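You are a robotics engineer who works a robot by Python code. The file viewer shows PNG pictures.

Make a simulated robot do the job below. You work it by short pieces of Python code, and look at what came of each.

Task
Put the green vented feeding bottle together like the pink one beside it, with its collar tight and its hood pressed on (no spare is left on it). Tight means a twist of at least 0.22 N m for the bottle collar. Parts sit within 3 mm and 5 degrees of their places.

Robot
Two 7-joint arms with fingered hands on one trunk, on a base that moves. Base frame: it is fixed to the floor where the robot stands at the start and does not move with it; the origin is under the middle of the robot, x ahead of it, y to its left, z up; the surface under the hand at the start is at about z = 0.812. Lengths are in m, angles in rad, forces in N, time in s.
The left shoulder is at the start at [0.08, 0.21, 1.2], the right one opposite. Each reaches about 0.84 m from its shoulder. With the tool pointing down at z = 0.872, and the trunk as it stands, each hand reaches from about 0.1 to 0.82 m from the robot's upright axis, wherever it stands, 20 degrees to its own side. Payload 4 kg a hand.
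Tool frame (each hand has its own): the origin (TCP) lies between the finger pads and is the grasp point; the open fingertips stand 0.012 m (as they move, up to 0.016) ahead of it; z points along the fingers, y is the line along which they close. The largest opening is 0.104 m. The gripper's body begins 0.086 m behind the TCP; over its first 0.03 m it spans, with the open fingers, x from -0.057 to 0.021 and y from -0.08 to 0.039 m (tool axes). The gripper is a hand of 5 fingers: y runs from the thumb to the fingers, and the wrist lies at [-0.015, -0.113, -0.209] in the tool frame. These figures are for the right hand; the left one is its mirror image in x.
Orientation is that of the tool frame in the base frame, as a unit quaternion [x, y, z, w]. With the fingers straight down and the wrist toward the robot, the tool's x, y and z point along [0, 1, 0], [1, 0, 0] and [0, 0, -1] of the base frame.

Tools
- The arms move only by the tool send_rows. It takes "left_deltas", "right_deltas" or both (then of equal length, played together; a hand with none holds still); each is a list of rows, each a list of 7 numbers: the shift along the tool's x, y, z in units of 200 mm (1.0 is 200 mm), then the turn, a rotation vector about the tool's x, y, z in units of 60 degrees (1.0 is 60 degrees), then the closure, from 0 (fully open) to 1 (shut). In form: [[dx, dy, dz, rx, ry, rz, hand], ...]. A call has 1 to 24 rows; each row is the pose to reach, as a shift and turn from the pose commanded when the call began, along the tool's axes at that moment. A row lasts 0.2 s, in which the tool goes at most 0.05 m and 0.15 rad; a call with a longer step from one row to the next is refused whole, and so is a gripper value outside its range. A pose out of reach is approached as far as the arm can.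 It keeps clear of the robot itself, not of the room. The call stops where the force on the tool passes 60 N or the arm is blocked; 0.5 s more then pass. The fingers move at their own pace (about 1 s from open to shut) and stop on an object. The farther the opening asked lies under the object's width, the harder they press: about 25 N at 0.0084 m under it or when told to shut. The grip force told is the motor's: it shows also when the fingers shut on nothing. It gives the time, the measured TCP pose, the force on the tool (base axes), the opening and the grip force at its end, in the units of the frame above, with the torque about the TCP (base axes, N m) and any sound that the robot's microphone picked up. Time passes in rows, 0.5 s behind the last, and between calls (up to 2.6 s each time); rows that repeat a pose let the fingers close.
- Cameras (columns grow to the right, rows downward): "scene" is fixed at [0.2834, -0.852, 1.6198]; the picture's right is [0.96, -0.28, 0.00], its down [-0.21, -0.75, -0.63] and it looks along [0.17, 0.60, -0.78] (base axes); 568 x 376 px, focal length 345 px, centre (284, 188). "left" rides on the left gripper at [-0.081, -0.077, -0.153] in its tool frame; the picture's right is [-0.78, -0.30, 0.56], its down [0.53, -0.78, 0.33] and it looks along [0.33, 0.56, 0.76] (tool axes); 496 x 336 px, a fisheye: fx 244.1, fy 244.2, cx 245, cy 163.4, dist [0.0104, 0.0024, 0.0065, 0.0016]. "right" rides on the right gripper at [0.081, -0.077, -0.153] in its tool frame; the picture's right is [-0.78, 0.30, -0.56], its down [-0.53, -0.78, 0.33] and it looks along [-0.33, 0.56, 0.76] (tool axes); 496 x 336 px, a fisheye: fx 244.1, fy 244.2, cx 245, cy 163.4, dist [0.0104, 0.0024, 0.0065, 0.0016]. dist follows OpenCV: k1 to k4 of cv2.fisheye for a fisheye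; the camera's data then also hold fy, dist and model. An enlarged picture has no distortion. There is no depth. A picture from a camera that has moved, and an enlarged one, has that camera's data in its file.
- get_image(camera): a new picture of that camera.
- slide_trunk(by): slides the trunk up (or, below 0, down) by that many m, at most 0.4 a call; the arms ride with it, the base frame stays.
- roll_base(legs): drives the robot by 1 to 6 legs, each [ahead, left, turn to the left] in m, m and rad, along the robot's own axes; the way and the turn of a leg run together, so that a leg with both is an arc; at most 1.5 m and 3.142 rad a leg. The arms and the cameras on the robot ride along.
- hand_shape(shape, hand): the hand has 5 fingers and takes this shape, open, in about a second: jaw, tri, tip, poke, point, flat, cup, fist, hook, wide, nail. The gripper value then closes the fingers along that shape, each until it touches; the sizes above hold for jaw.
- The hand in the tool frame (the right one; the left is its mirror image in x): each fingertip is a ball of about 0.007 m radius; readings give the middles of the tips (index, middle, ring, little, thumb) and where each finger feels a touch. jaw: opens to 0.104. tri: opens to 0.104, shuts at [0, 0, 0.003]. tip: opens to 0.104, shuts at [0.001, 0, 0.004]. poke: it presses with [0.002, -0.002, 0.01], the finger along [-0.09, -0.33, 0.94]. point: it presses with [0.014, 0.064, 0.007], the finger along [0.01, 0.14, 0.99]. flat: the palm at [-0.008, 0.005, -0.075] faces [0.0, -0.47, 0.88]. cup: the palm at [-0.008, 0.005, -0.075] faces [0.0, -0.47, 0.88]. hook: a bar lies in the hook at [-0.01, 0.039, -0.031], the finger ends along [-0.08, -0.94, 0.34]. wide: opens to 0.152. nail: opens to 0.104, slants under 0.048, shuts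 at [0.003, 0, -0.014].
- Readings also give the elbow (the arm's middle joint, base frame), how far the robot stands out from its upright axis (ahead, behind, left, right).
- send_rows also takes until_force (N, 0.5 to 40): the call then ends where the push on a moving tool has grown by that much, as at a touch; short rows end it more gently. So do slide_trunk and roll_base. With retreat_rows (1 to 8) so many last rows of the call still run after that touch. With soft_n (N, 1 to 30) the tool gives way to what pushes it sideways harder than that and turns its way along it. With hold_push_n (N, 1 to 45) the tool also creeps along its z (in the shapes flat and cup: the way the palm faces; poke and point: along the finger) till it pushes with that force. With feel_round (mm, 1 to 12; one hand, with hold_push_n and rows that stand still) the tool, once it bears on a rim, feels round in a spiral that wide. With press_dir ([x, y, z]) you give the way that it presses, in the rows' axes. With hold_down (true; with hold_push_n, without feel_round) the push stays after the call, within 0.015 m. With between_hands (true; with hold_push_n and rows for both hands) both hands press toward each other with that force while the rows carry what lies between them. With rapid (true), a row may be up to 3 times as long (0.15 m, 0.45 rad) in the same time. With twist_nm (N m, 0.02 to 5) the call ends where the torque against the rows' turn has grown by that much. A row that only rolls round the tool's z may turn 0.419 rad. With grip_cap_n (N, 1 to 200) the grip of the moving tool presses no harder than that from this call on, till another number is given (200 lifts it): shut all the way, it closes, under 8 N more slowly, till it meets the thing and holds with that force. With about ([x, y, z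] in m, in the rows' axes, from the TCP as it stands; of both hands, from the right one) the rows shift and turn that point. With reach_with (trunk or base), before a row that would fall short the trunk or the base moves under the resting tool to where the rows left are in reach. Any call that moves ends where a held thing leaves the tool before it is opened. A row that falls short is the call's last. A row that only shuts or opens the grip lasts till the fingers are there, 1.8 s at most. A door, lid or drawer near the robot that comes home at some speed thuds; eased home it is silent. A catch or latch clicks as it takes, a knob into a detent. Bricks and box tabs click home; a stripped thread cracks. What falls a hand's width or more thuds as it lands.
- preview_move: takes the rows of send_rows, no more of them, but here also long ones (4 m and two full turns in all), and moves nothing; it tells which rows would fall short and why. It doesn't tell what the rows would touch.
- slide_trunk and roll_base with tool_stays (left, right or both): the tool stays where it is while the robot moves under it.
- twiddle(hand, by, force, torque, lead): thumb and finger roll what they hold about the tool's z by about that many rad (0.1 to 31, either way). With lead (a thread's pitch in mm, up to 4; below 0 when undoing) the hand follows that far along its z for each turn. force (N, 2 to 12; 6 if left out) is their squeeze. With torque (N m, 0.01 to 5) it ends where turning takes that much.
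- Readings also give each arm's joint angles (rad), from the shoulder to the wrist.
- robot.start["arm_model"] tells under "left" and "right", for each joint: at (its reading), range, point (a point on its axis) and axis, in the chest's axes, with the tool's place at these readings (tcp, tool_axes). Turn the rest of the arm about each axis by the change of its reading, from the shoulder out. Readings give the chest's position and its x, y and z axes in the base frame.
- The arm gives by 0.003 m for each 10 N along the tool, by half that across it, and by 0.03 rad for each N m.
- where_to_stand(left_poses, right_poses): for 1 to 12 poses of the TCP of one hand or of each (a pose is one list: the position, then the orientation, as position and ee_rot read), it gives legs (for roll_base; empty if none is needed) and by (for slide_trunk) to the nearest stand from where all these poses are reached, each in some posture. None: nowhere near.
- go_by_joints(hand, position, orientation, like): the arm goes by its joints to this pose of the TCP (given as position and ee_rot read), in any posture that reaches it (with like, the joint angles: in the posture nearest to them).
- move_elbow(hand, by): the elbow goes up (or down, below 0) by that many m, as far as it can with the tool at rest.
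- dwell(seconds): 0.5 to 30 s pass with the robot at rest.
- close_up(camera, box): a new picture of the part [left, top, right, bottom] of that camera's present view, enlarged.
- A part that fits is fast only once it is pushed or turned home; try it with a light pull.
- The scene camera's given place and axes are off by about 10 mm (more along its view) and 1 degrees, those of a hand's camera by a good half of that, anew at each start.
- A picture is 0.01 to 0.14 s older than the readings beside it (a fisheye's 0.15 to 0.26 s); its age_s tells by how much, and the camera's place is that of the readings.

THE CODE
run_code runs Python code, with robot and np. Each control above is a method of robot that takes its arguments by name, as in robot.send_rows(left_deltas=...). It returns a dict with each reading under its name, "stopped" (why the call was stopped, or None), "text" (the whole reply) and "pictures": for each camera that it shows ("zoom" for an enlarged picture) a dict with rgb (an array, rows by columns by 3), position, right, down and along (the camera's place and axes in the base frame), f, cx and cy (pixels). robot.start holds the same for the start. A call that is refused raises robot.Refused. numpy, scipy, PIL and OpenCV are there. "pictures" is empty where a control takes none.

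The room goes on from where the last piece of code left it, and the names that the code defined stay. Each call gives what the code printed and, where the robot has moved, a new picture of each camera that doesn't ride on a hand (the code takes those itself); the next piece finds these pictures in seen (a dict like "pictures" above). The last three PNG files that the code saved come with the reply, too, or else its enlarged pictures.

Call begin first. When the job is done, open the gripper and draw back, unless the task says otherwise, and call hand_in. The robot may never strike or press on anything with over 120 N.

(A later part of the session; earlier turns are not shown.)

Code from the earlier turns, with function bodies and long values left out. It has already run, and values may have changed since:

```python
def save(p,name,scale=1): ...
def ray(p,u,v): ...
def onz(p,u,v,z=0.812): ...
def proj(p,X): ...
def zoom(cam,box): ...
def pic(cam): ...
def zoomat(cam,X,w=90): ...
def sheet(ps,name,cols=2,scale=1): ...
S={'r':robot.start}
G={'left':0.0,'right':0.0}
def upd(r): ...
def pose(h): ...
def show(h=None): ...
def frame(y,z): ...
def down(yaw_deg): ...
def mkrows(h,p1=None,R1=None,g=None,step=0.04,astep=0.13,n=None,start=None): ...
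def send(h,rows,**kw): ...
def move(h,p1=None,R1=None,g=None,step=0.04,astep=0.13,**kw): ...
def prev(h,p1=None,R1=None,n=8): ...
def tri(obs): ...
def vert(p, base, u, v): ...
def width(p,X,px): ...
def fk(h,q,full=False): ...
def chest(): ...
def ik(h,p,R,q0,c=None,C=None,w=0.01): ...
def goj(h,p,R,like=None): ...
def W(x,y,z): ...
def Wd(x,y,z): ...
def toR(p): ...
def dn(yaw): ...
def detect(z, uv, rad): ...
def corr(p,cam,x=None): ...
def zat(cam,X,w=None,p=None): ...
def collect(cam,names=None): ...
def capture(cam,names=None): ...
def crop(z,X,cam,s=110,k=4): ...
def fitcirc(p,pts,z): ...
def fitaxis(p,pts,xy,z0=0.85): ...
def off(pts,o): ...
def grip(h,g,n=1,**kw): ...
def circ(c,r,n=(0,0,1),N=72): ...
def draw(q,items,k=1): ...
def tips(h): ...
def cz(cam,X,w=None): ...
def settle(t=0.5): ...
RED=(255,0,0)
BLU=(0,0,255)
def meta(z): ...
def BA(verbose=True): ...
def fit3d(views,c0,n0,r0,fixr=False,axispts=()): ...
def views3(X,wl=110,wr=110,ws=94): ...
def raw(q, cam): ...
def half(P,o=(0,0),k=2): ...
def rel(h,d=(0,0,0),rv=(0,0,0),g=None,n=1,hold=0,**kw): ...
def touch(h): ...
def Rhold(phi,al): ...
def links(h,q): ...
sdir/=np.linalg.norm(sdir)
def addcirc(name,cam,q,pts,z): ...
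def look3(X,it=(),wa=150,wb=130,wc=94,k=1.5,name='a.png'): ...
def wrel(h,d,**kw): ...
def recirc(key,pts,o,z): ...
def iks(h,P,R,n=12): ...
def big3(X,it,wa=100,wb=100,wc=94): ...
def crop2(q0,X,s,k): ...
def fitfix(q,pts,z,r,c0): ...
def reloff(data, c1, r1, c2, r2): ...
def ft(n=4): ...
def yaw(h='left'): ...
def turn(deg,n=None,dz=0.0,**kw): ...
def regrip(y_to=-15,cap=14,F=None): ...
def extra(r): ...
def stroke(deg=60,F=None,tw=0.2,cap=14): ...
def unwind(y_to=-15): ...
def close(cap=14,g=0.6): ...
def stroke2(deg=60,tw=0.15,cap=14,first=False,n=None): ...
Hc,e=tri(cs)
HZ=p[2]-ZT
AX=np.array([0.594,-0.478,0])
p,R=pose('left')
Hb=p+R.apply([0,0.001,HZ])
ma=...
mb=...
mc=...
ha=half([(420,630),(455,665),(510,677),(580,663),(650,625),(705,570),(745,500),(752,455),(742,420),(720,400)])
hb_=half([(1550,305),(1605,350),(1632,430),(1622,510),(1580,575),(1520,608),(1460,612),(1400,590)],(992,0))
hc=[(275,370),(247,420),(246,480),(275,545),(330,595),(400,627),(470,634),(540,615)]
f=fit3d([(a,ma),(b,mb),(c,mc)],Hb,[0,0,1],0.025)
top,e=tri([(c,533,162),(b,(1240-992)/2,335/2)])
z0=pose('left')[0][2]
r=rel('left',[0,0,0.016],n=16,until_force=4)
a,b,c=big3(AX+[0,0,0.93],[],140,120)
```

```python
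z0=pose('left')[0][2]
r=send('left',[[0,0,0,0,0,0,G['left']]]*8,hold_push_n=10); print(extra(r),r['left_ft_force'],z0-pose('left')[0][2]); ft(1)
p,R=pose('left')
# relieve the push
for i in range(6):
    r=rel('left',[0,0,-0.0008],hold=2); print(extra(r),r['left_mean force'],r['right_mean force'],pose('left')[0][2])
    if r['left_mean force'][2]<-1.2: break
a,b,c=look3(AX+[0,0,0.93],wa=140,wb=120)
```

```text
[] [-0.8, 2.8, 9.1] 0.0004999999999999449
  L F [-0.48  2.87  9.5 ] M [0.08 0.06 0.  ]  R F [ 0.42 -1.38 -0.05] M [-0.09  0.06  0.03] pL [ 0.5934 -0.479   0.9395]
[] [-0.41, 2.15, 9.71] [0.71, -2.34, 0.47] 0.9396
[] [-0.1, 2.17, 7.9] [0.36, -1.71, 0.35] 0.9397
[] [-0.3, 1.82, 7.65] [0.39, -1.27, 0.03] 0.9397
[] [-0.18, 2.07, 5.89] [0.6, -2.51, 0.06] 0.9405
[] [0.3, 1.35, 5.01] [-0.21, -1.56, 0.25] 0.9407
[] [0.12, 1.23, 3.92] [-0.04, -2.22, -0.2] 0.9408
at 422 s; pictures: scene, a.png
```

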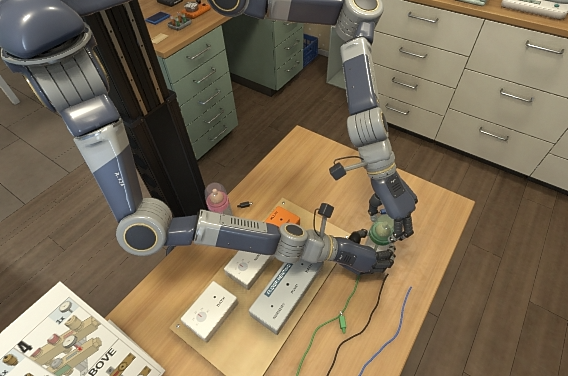

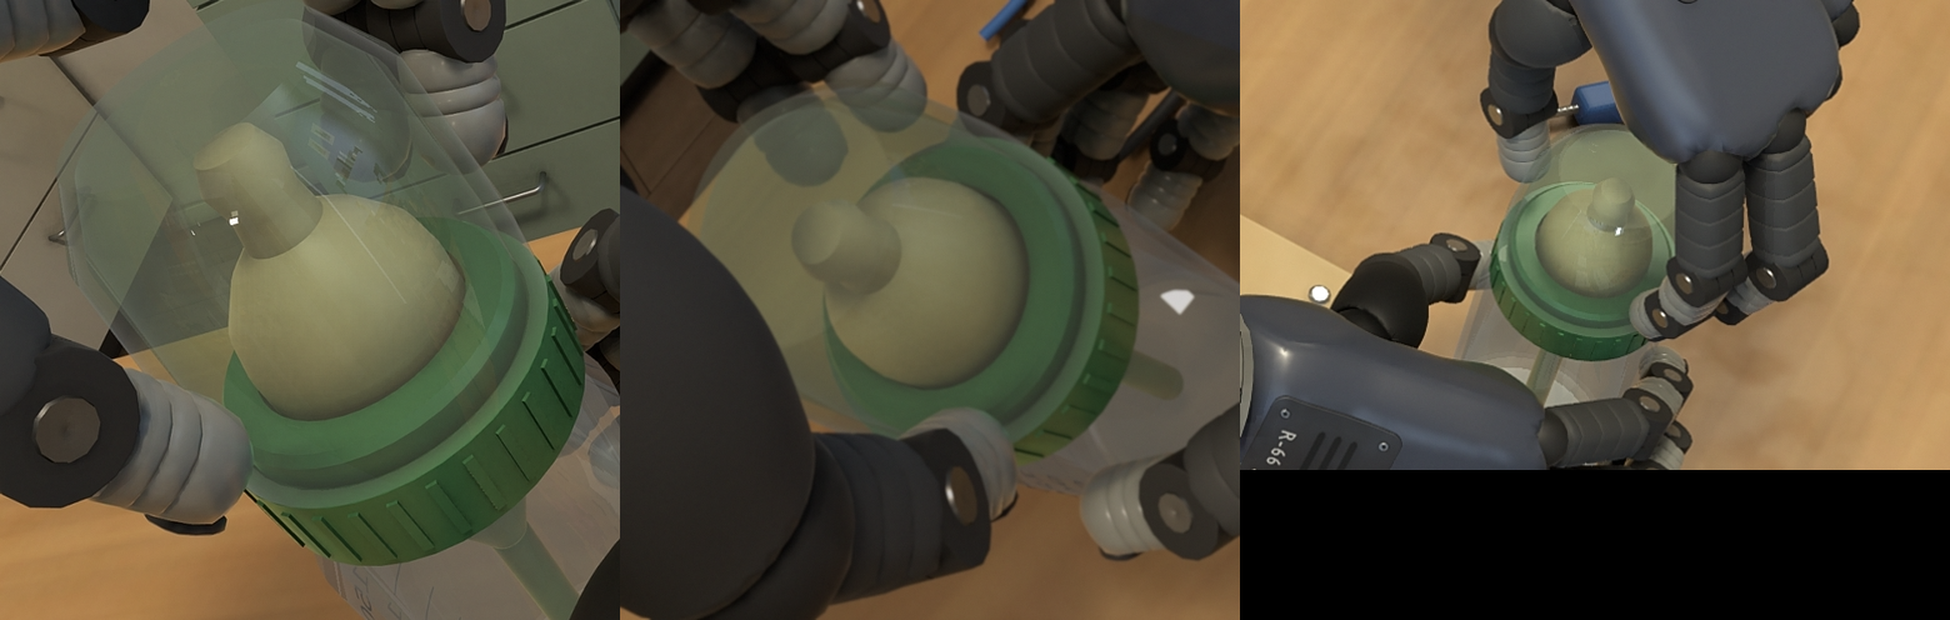

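```python
for i in range(8):
    r=rel('left',[0,0,-0.0008],hold=2); print(extra(r),r['left_mean force'],r['right_mean force'],pose('left')[0][2])
    if r['left_mean force'][2]<-1.2 or pose('left')[0][2]>0.9445: break
ft(2)
a,b,c=look3(AX+[0,0,0.93],wa=140,wb=120)
```

```text
[] [-0.18, 0.12, 1.89] [0.45, -0.82, -0.26] 0.9406
[] [-0.2, -0.56, 0.63] [0.26, 0.56, -0.01] 0.9408
[] [0.11, 0.11, 1.76] [-0.1, -0.05, -0.08] 0.9407
[] [-0.26, 0.22, 0.59] [-0.13, -0.03, 0.18] 0.9411
[] [0.0, -0.17, -1.55] [-0.65, -0.25, 1.4] 0.9423
  L F [ 0.23  0.13 -2.45] M [ 0.07   0.045 -0.07 ]  R F [-0.28 -0.51  1.63] M [-0.09  -0.02   0.075] pL [ 0.5933 -0.4782  0.9422]
at 427 s; pictures: scene, a.png
```

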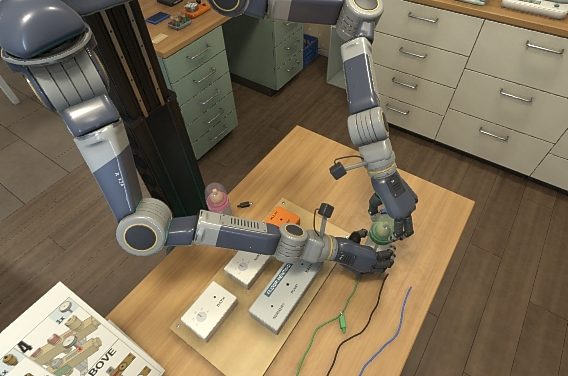

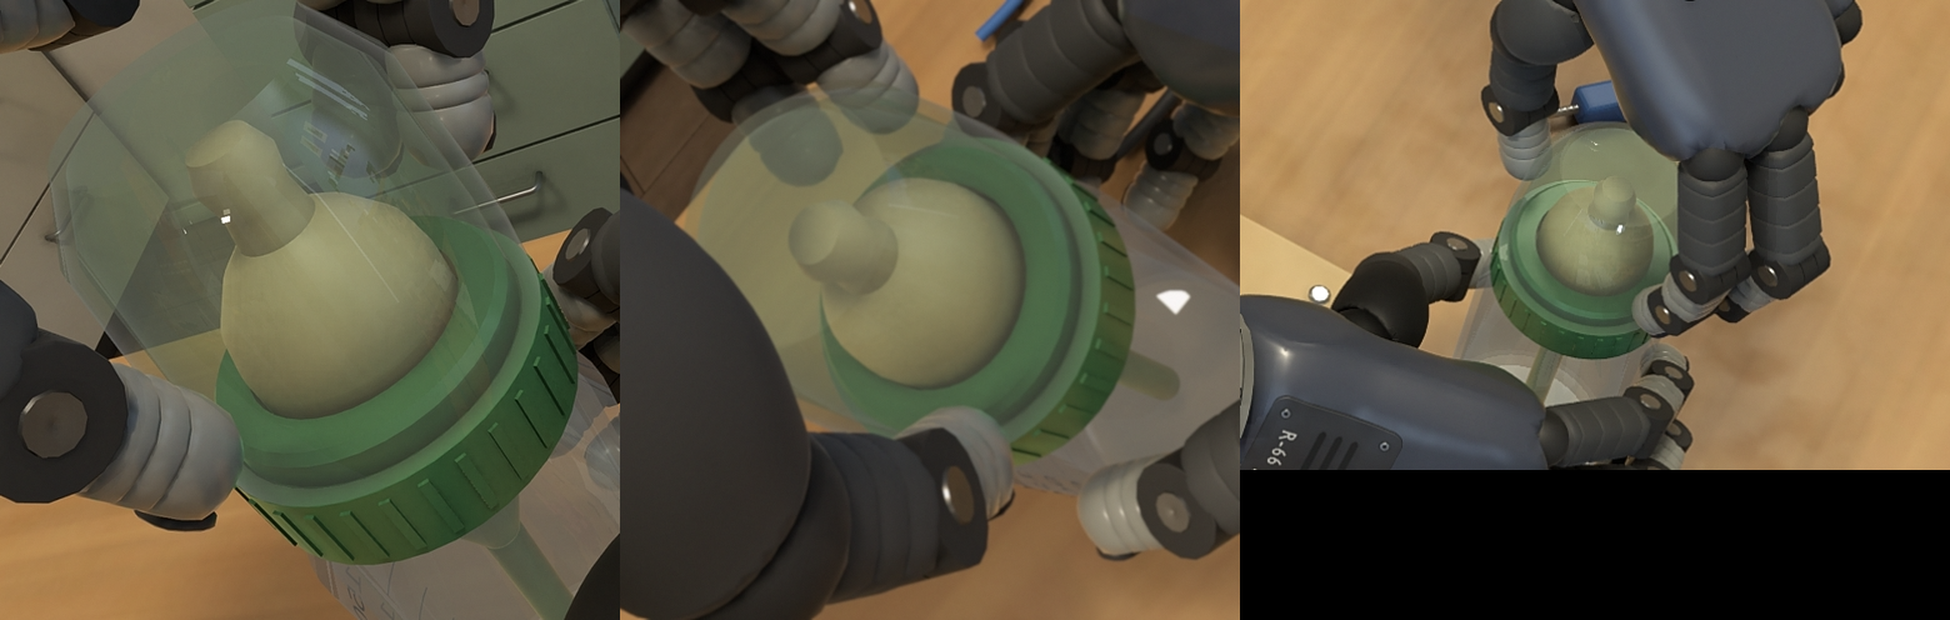

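```python
r=send('left',[[0,0,0,0,0,0,G['left']]]*6,hold_push_n=3); print(extra(r)); ft(1)
r=send('right',[[0,0,0,0,0,0,g] for g in (0.5,0.45,0.38,0.25,0.1,0.0)]); print(extra(r)); ft(1)
p,R=pose('right')
move('right',p-sdir*0.045+[0,0,0.03],step=0.012,until_force=4); move('right',p-sdir*0.10+[0,0,0.075],step=0.02); print(links('right',S['r']['right_joint angles']))
r=send('left',[[0,0,0,0,0,0,g] for g in (0.52,0.47,0.4,0.3,0.2)]); print(extra(r))
p,R=pose('left'); move('left',p+[0,0,0.06],step=0.012); move('left',p+[0,0,0.15],step=0.03)
move('left',W(0.50,0.25,1.12),dn(-20),g=0.0,step=0.03); settle(); show()
a=cz('right',AX+[0,0,0.89],190); c=cz('scene',AX+[0,0,0.89],110); b=cz('left',AX+[0,0,0.89],110)
sheet([a,b],'a.png',scale=2); save(c,'b.png',2)
```

```text
[]
  L F [-0.01  0.95  3.55] M [ 0.08  0.03 -0.07]  R F [-0.2  -0.79 -0.03] M [-0.03  0.01  0.03] pL [ 0.5941 -0.4791  0.9412]
[]
  L F [-0.06  1.    2.61] M [0.02 0.03 0.01]  R F [ 0.27  0.39 -0.19] M [-0.01  0.03 -0.01] pL [ 0.5938 -0.4777  0.9396]
[array([ 0.1313, -0.2866,  1.0168]), array([ 0.4187, -0.1992,  1.0298]), array([ 0.4707, -0.1596,  1.0044])]
[]
left p [ 0.6782 -0.279   1.1205] y [ 0.347 -0.938 -0.001] z [ 0.004  0.003 -1.   ] F [-0.6, -0.4, 0.9] M [0.06, 0.0, 0.01] gap 0.1028 gf 0.1 q [1.206, 1.658, -1.52, 1.857, 1.443, -0.983, 0.374] elb [0.6551, 0.1331, 1.3277]
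right p [ 0.508  -0.5186  0.9459] y [ 0.466 -0.885  0.   ] z [ 0.787  0.414 -0.457] F [0.2, 0.8, -0.5] M [0.01, -0.01, 0.03] gap 0.097 gf 0.1 q [0.813, 0.354, -1.127, 1.391, 1.096, -0.504, 0.417] elb [0.0312, -0.3437, 1.0139]
at 451 s; pictures: scene, a.png, b.png
```

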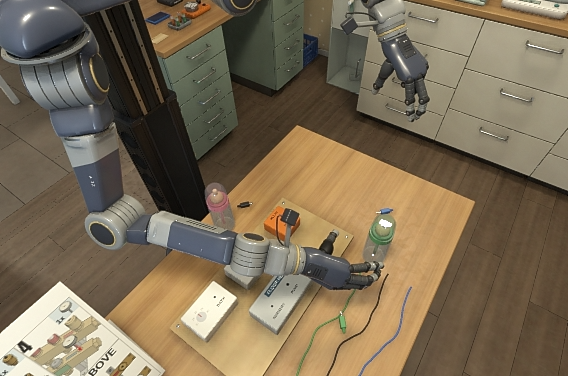

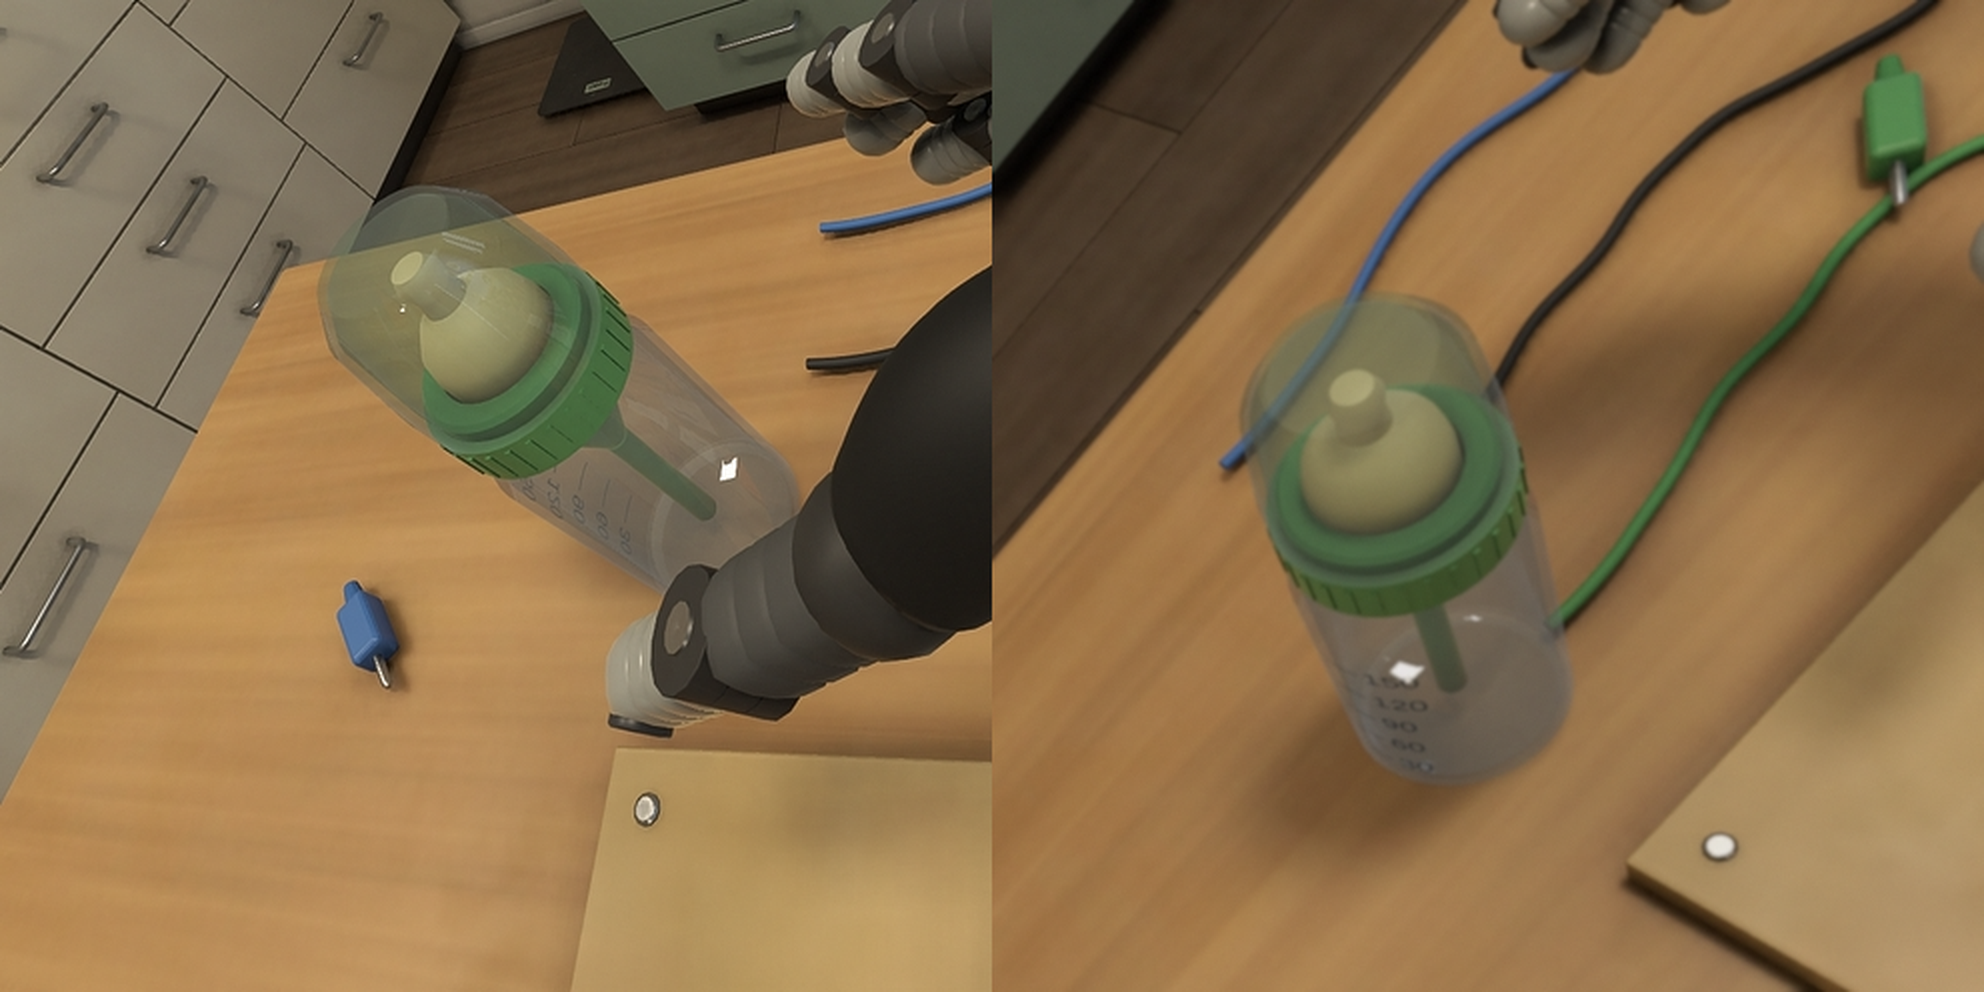

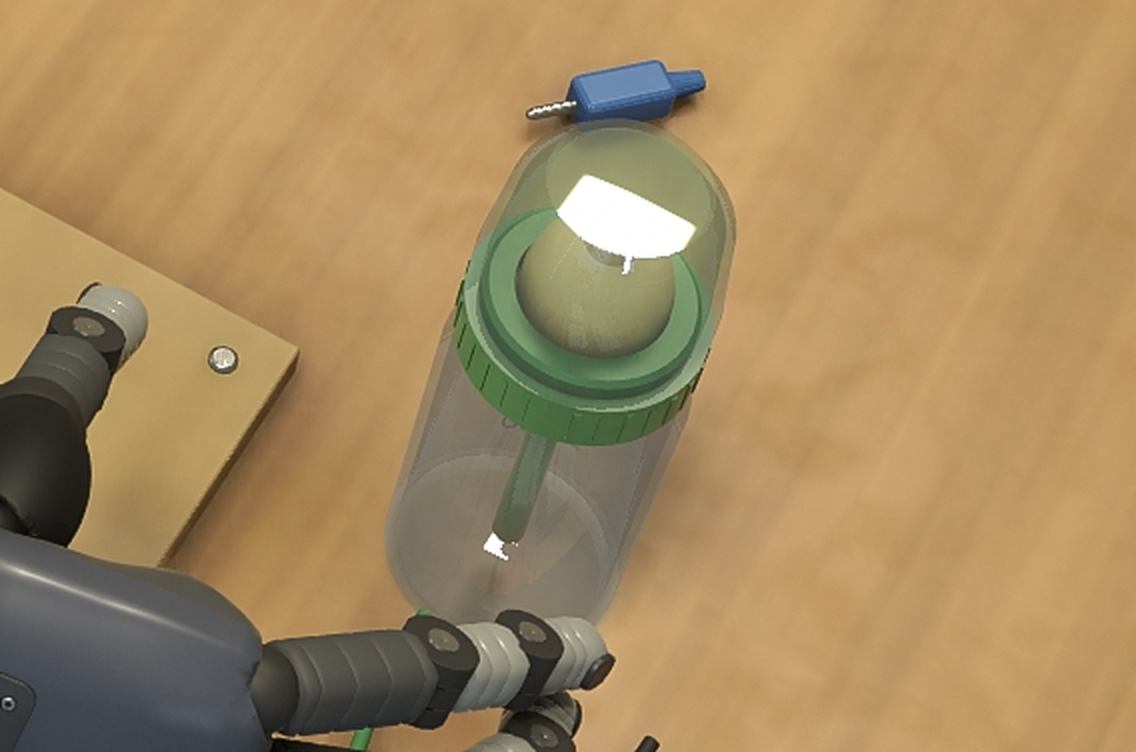

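```python
p,R=pose('right'); move('right',p+[0,0,0.16]-sdir*0.02,g=0.0,step=0.025); settle(); show('right'); print(links('right',S['r']['right_joint angles']))
s1=pic('scene'); s0=robot.start['pictures']['scene']
d=np.abs(s1['rgb'].astype(int)-s0['rgb'].astype(int)).max(2); d=np.stack([np.clip(d*3,0,255)]*3,2)
sheet([s0,s1,d],'a.png',scale=1.6)
scc=corr(s1,'scene'); PK=onz(scc,225,225,0.804)
g1=cz('scene',AX+[0,0,0.885],100); g2=cz('scene',PK+[0,0,0.08],100); g3=cz('left',PK+[0,0,0.08],90)
sheet([x for x in (g1,g2,g3) if x is not None],'b.png',scale=1.6)
```

```text
right p [ 0.4916 -0.5269  1.1025] y [ 0.466 -0.885  0.   ] z [ 0.787  0.414 -0.457] F [-0.6, -0.1, 0.1] M [0.01, -0.02, 0.01] gap 0.097 gf 0.0 q [0.768, 0.55, -0.976, 1.745, 0.853, -0.869, 0.929] elb [0.0302, -0.395, 1.0406]
[array([ 0.173 , -0.3202,  1.0399]), array([ 0.4145, -0.217 ,  1.1864]), array([ 0.4665, -0.1775,  1.1608])]
at 459 s; pictures: scene, a.png, b.png
```

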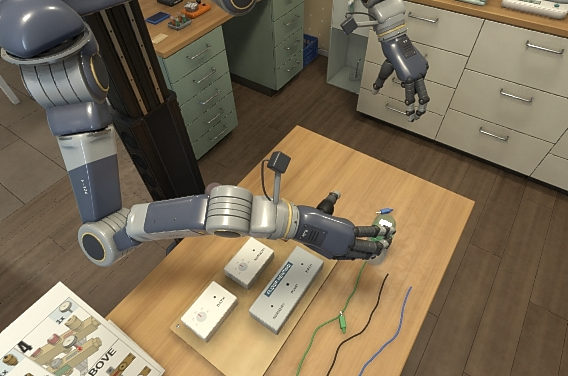

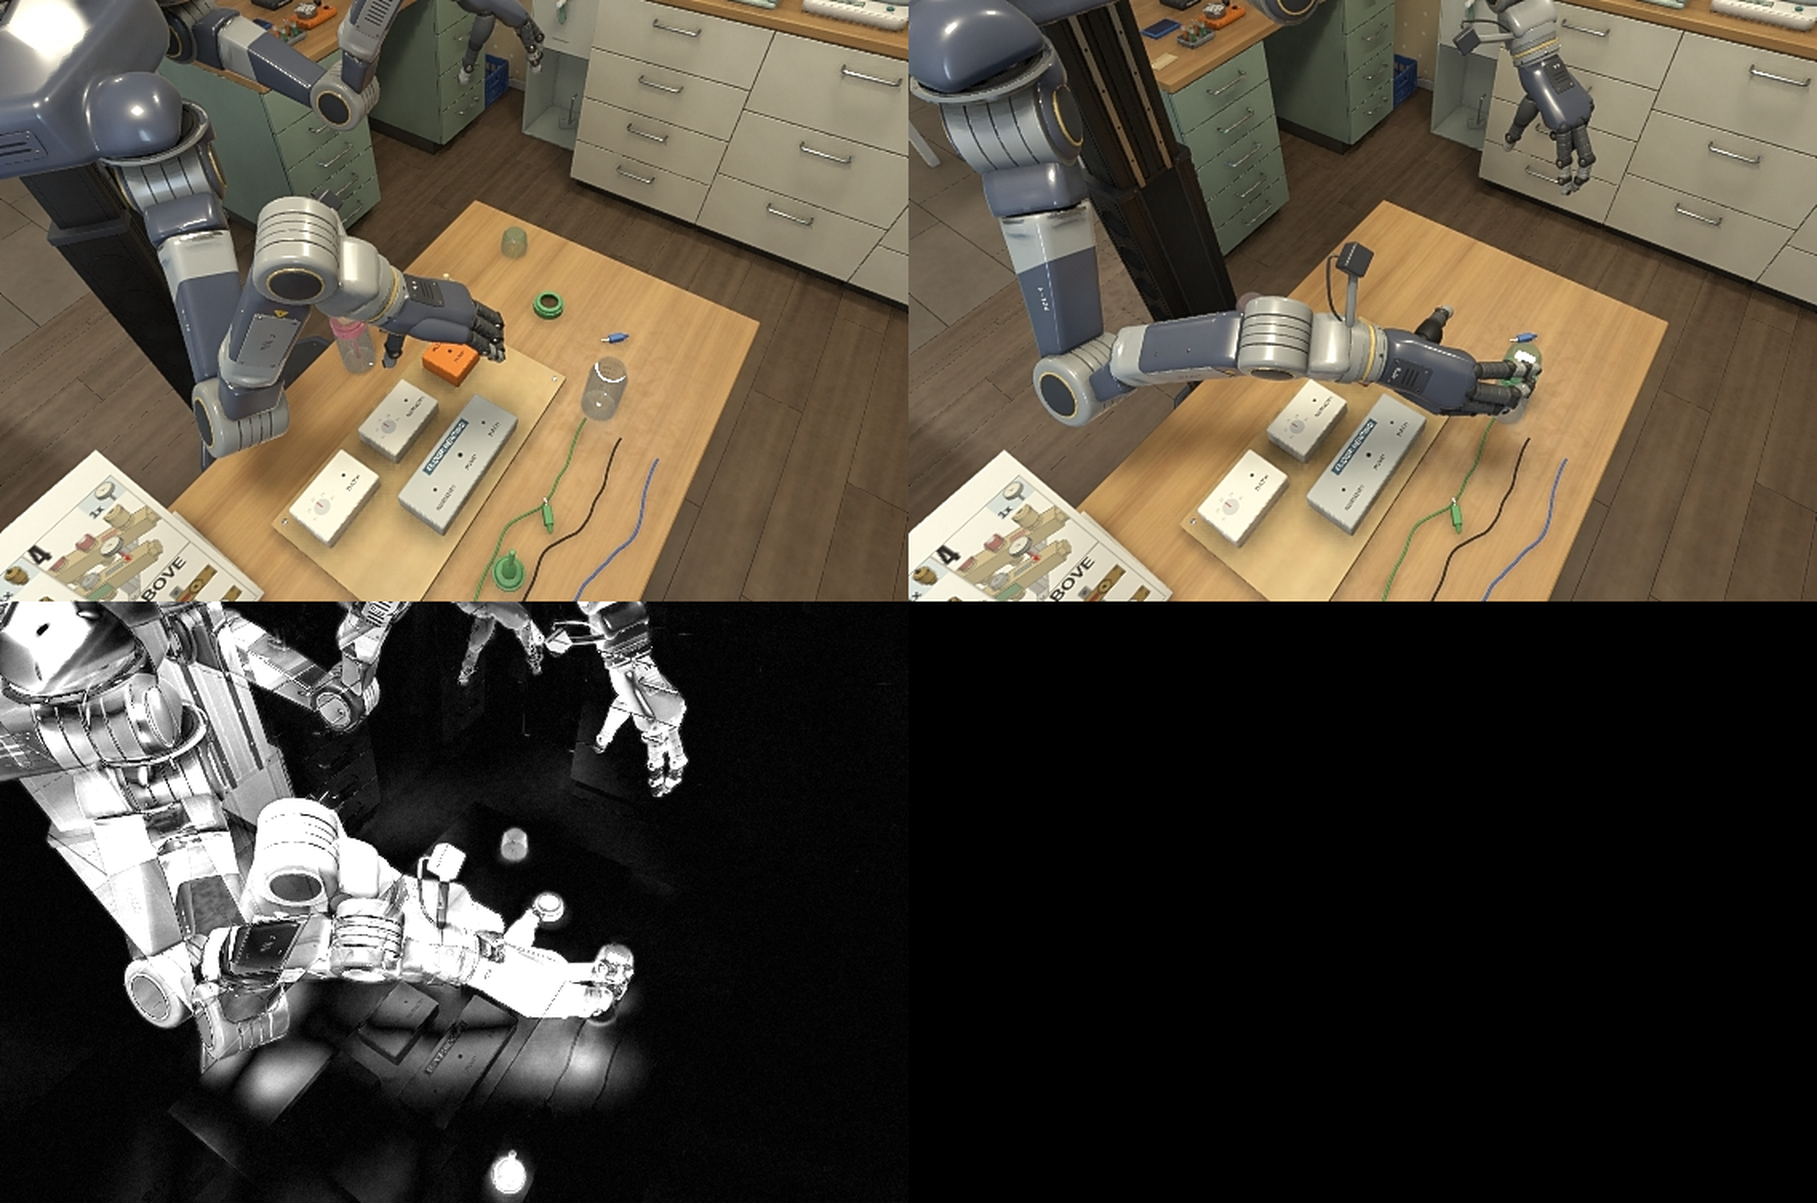

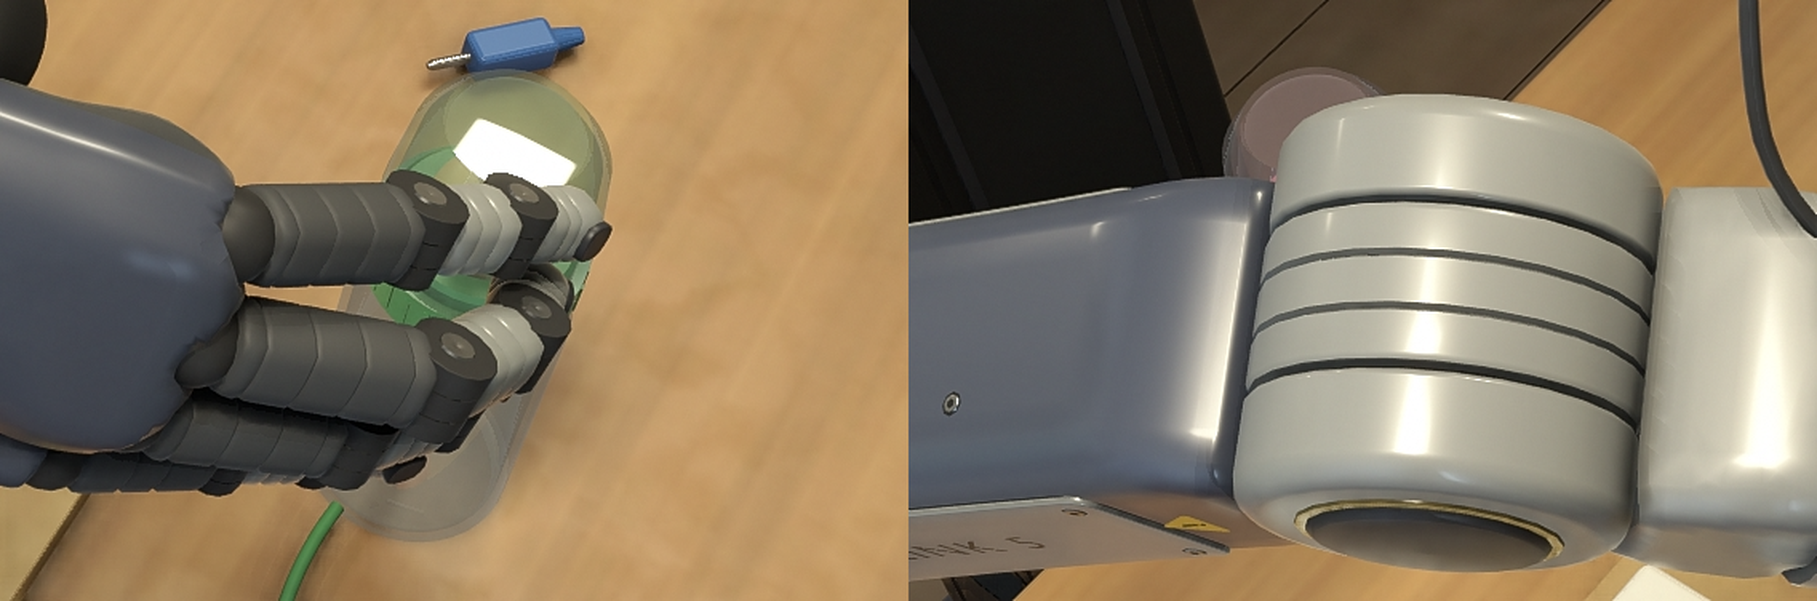

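```python
r=upd(robot.slide_trunk(by=0.15)); print(r['stopped']); settle(1.0); show()
g1=cz('scene',AX+[0,0,0.885],100); g2=cz('scene',PK+[0,0,0.08],100)
sheet([g1,g2],'b.png',scale=1.7)
```

```text
None
left p [ 0.6788 -0.2786  1.2708] y [ 0.347 -0.938 -0.001] z [ 0.004  0.003 -1.   ] F [-0.9, -0.6, -0.2] M [-0.02, 0.01, 0.0] gap 0.1028 gf 0.0 q [1.204, 1.653, -1.513, 1.857, 1.44, -0.991, 0.374] elb [0.6565, 0.1356, 1.4726]
right p [ 0.4925 -0.5278  1.2527] y [ 0.466 -0.885  0.   ] z [ 0.787  0.414 -0.457] F [0.1, 0.0, 0.1] M [-0.02, -0.02, 0.01] gap 0.097 gf 0.1 q [0.777, 0.553, -0.988, 1.747, 0.857, -0.864, 0.934] elb [0.0314, -0.3994, 1.189]
at 465 s; pictures: scene, b.png
```

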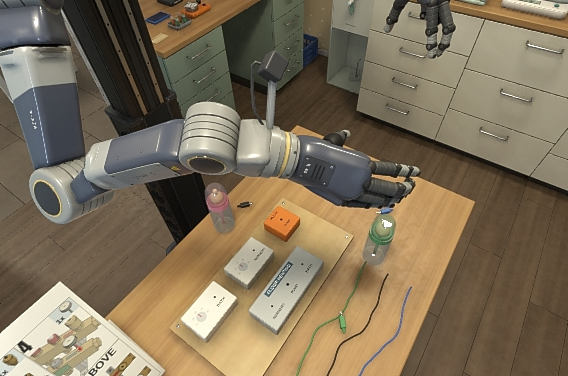

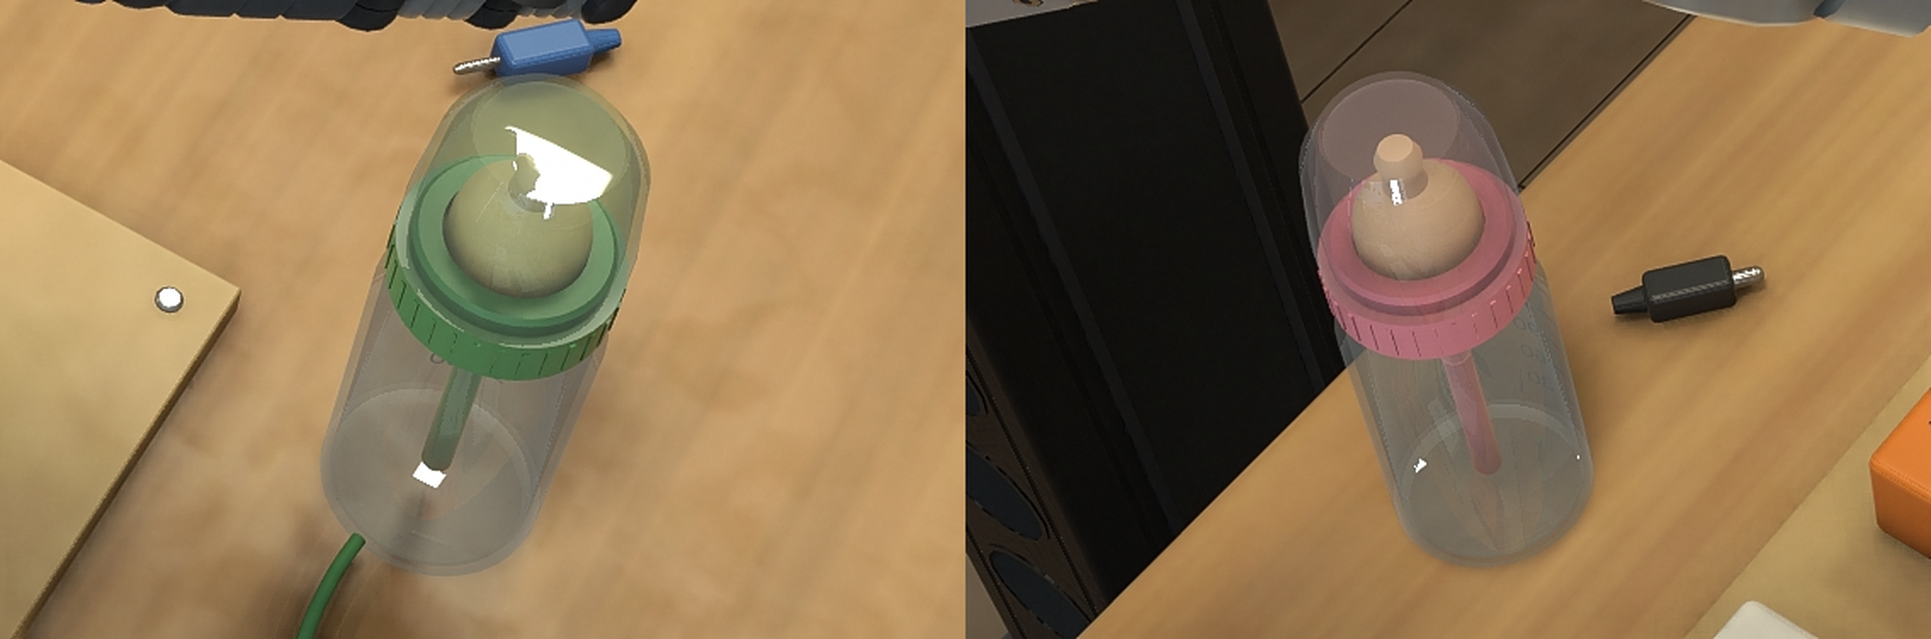

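Request:
hand_in()

```text
Handed in.
```

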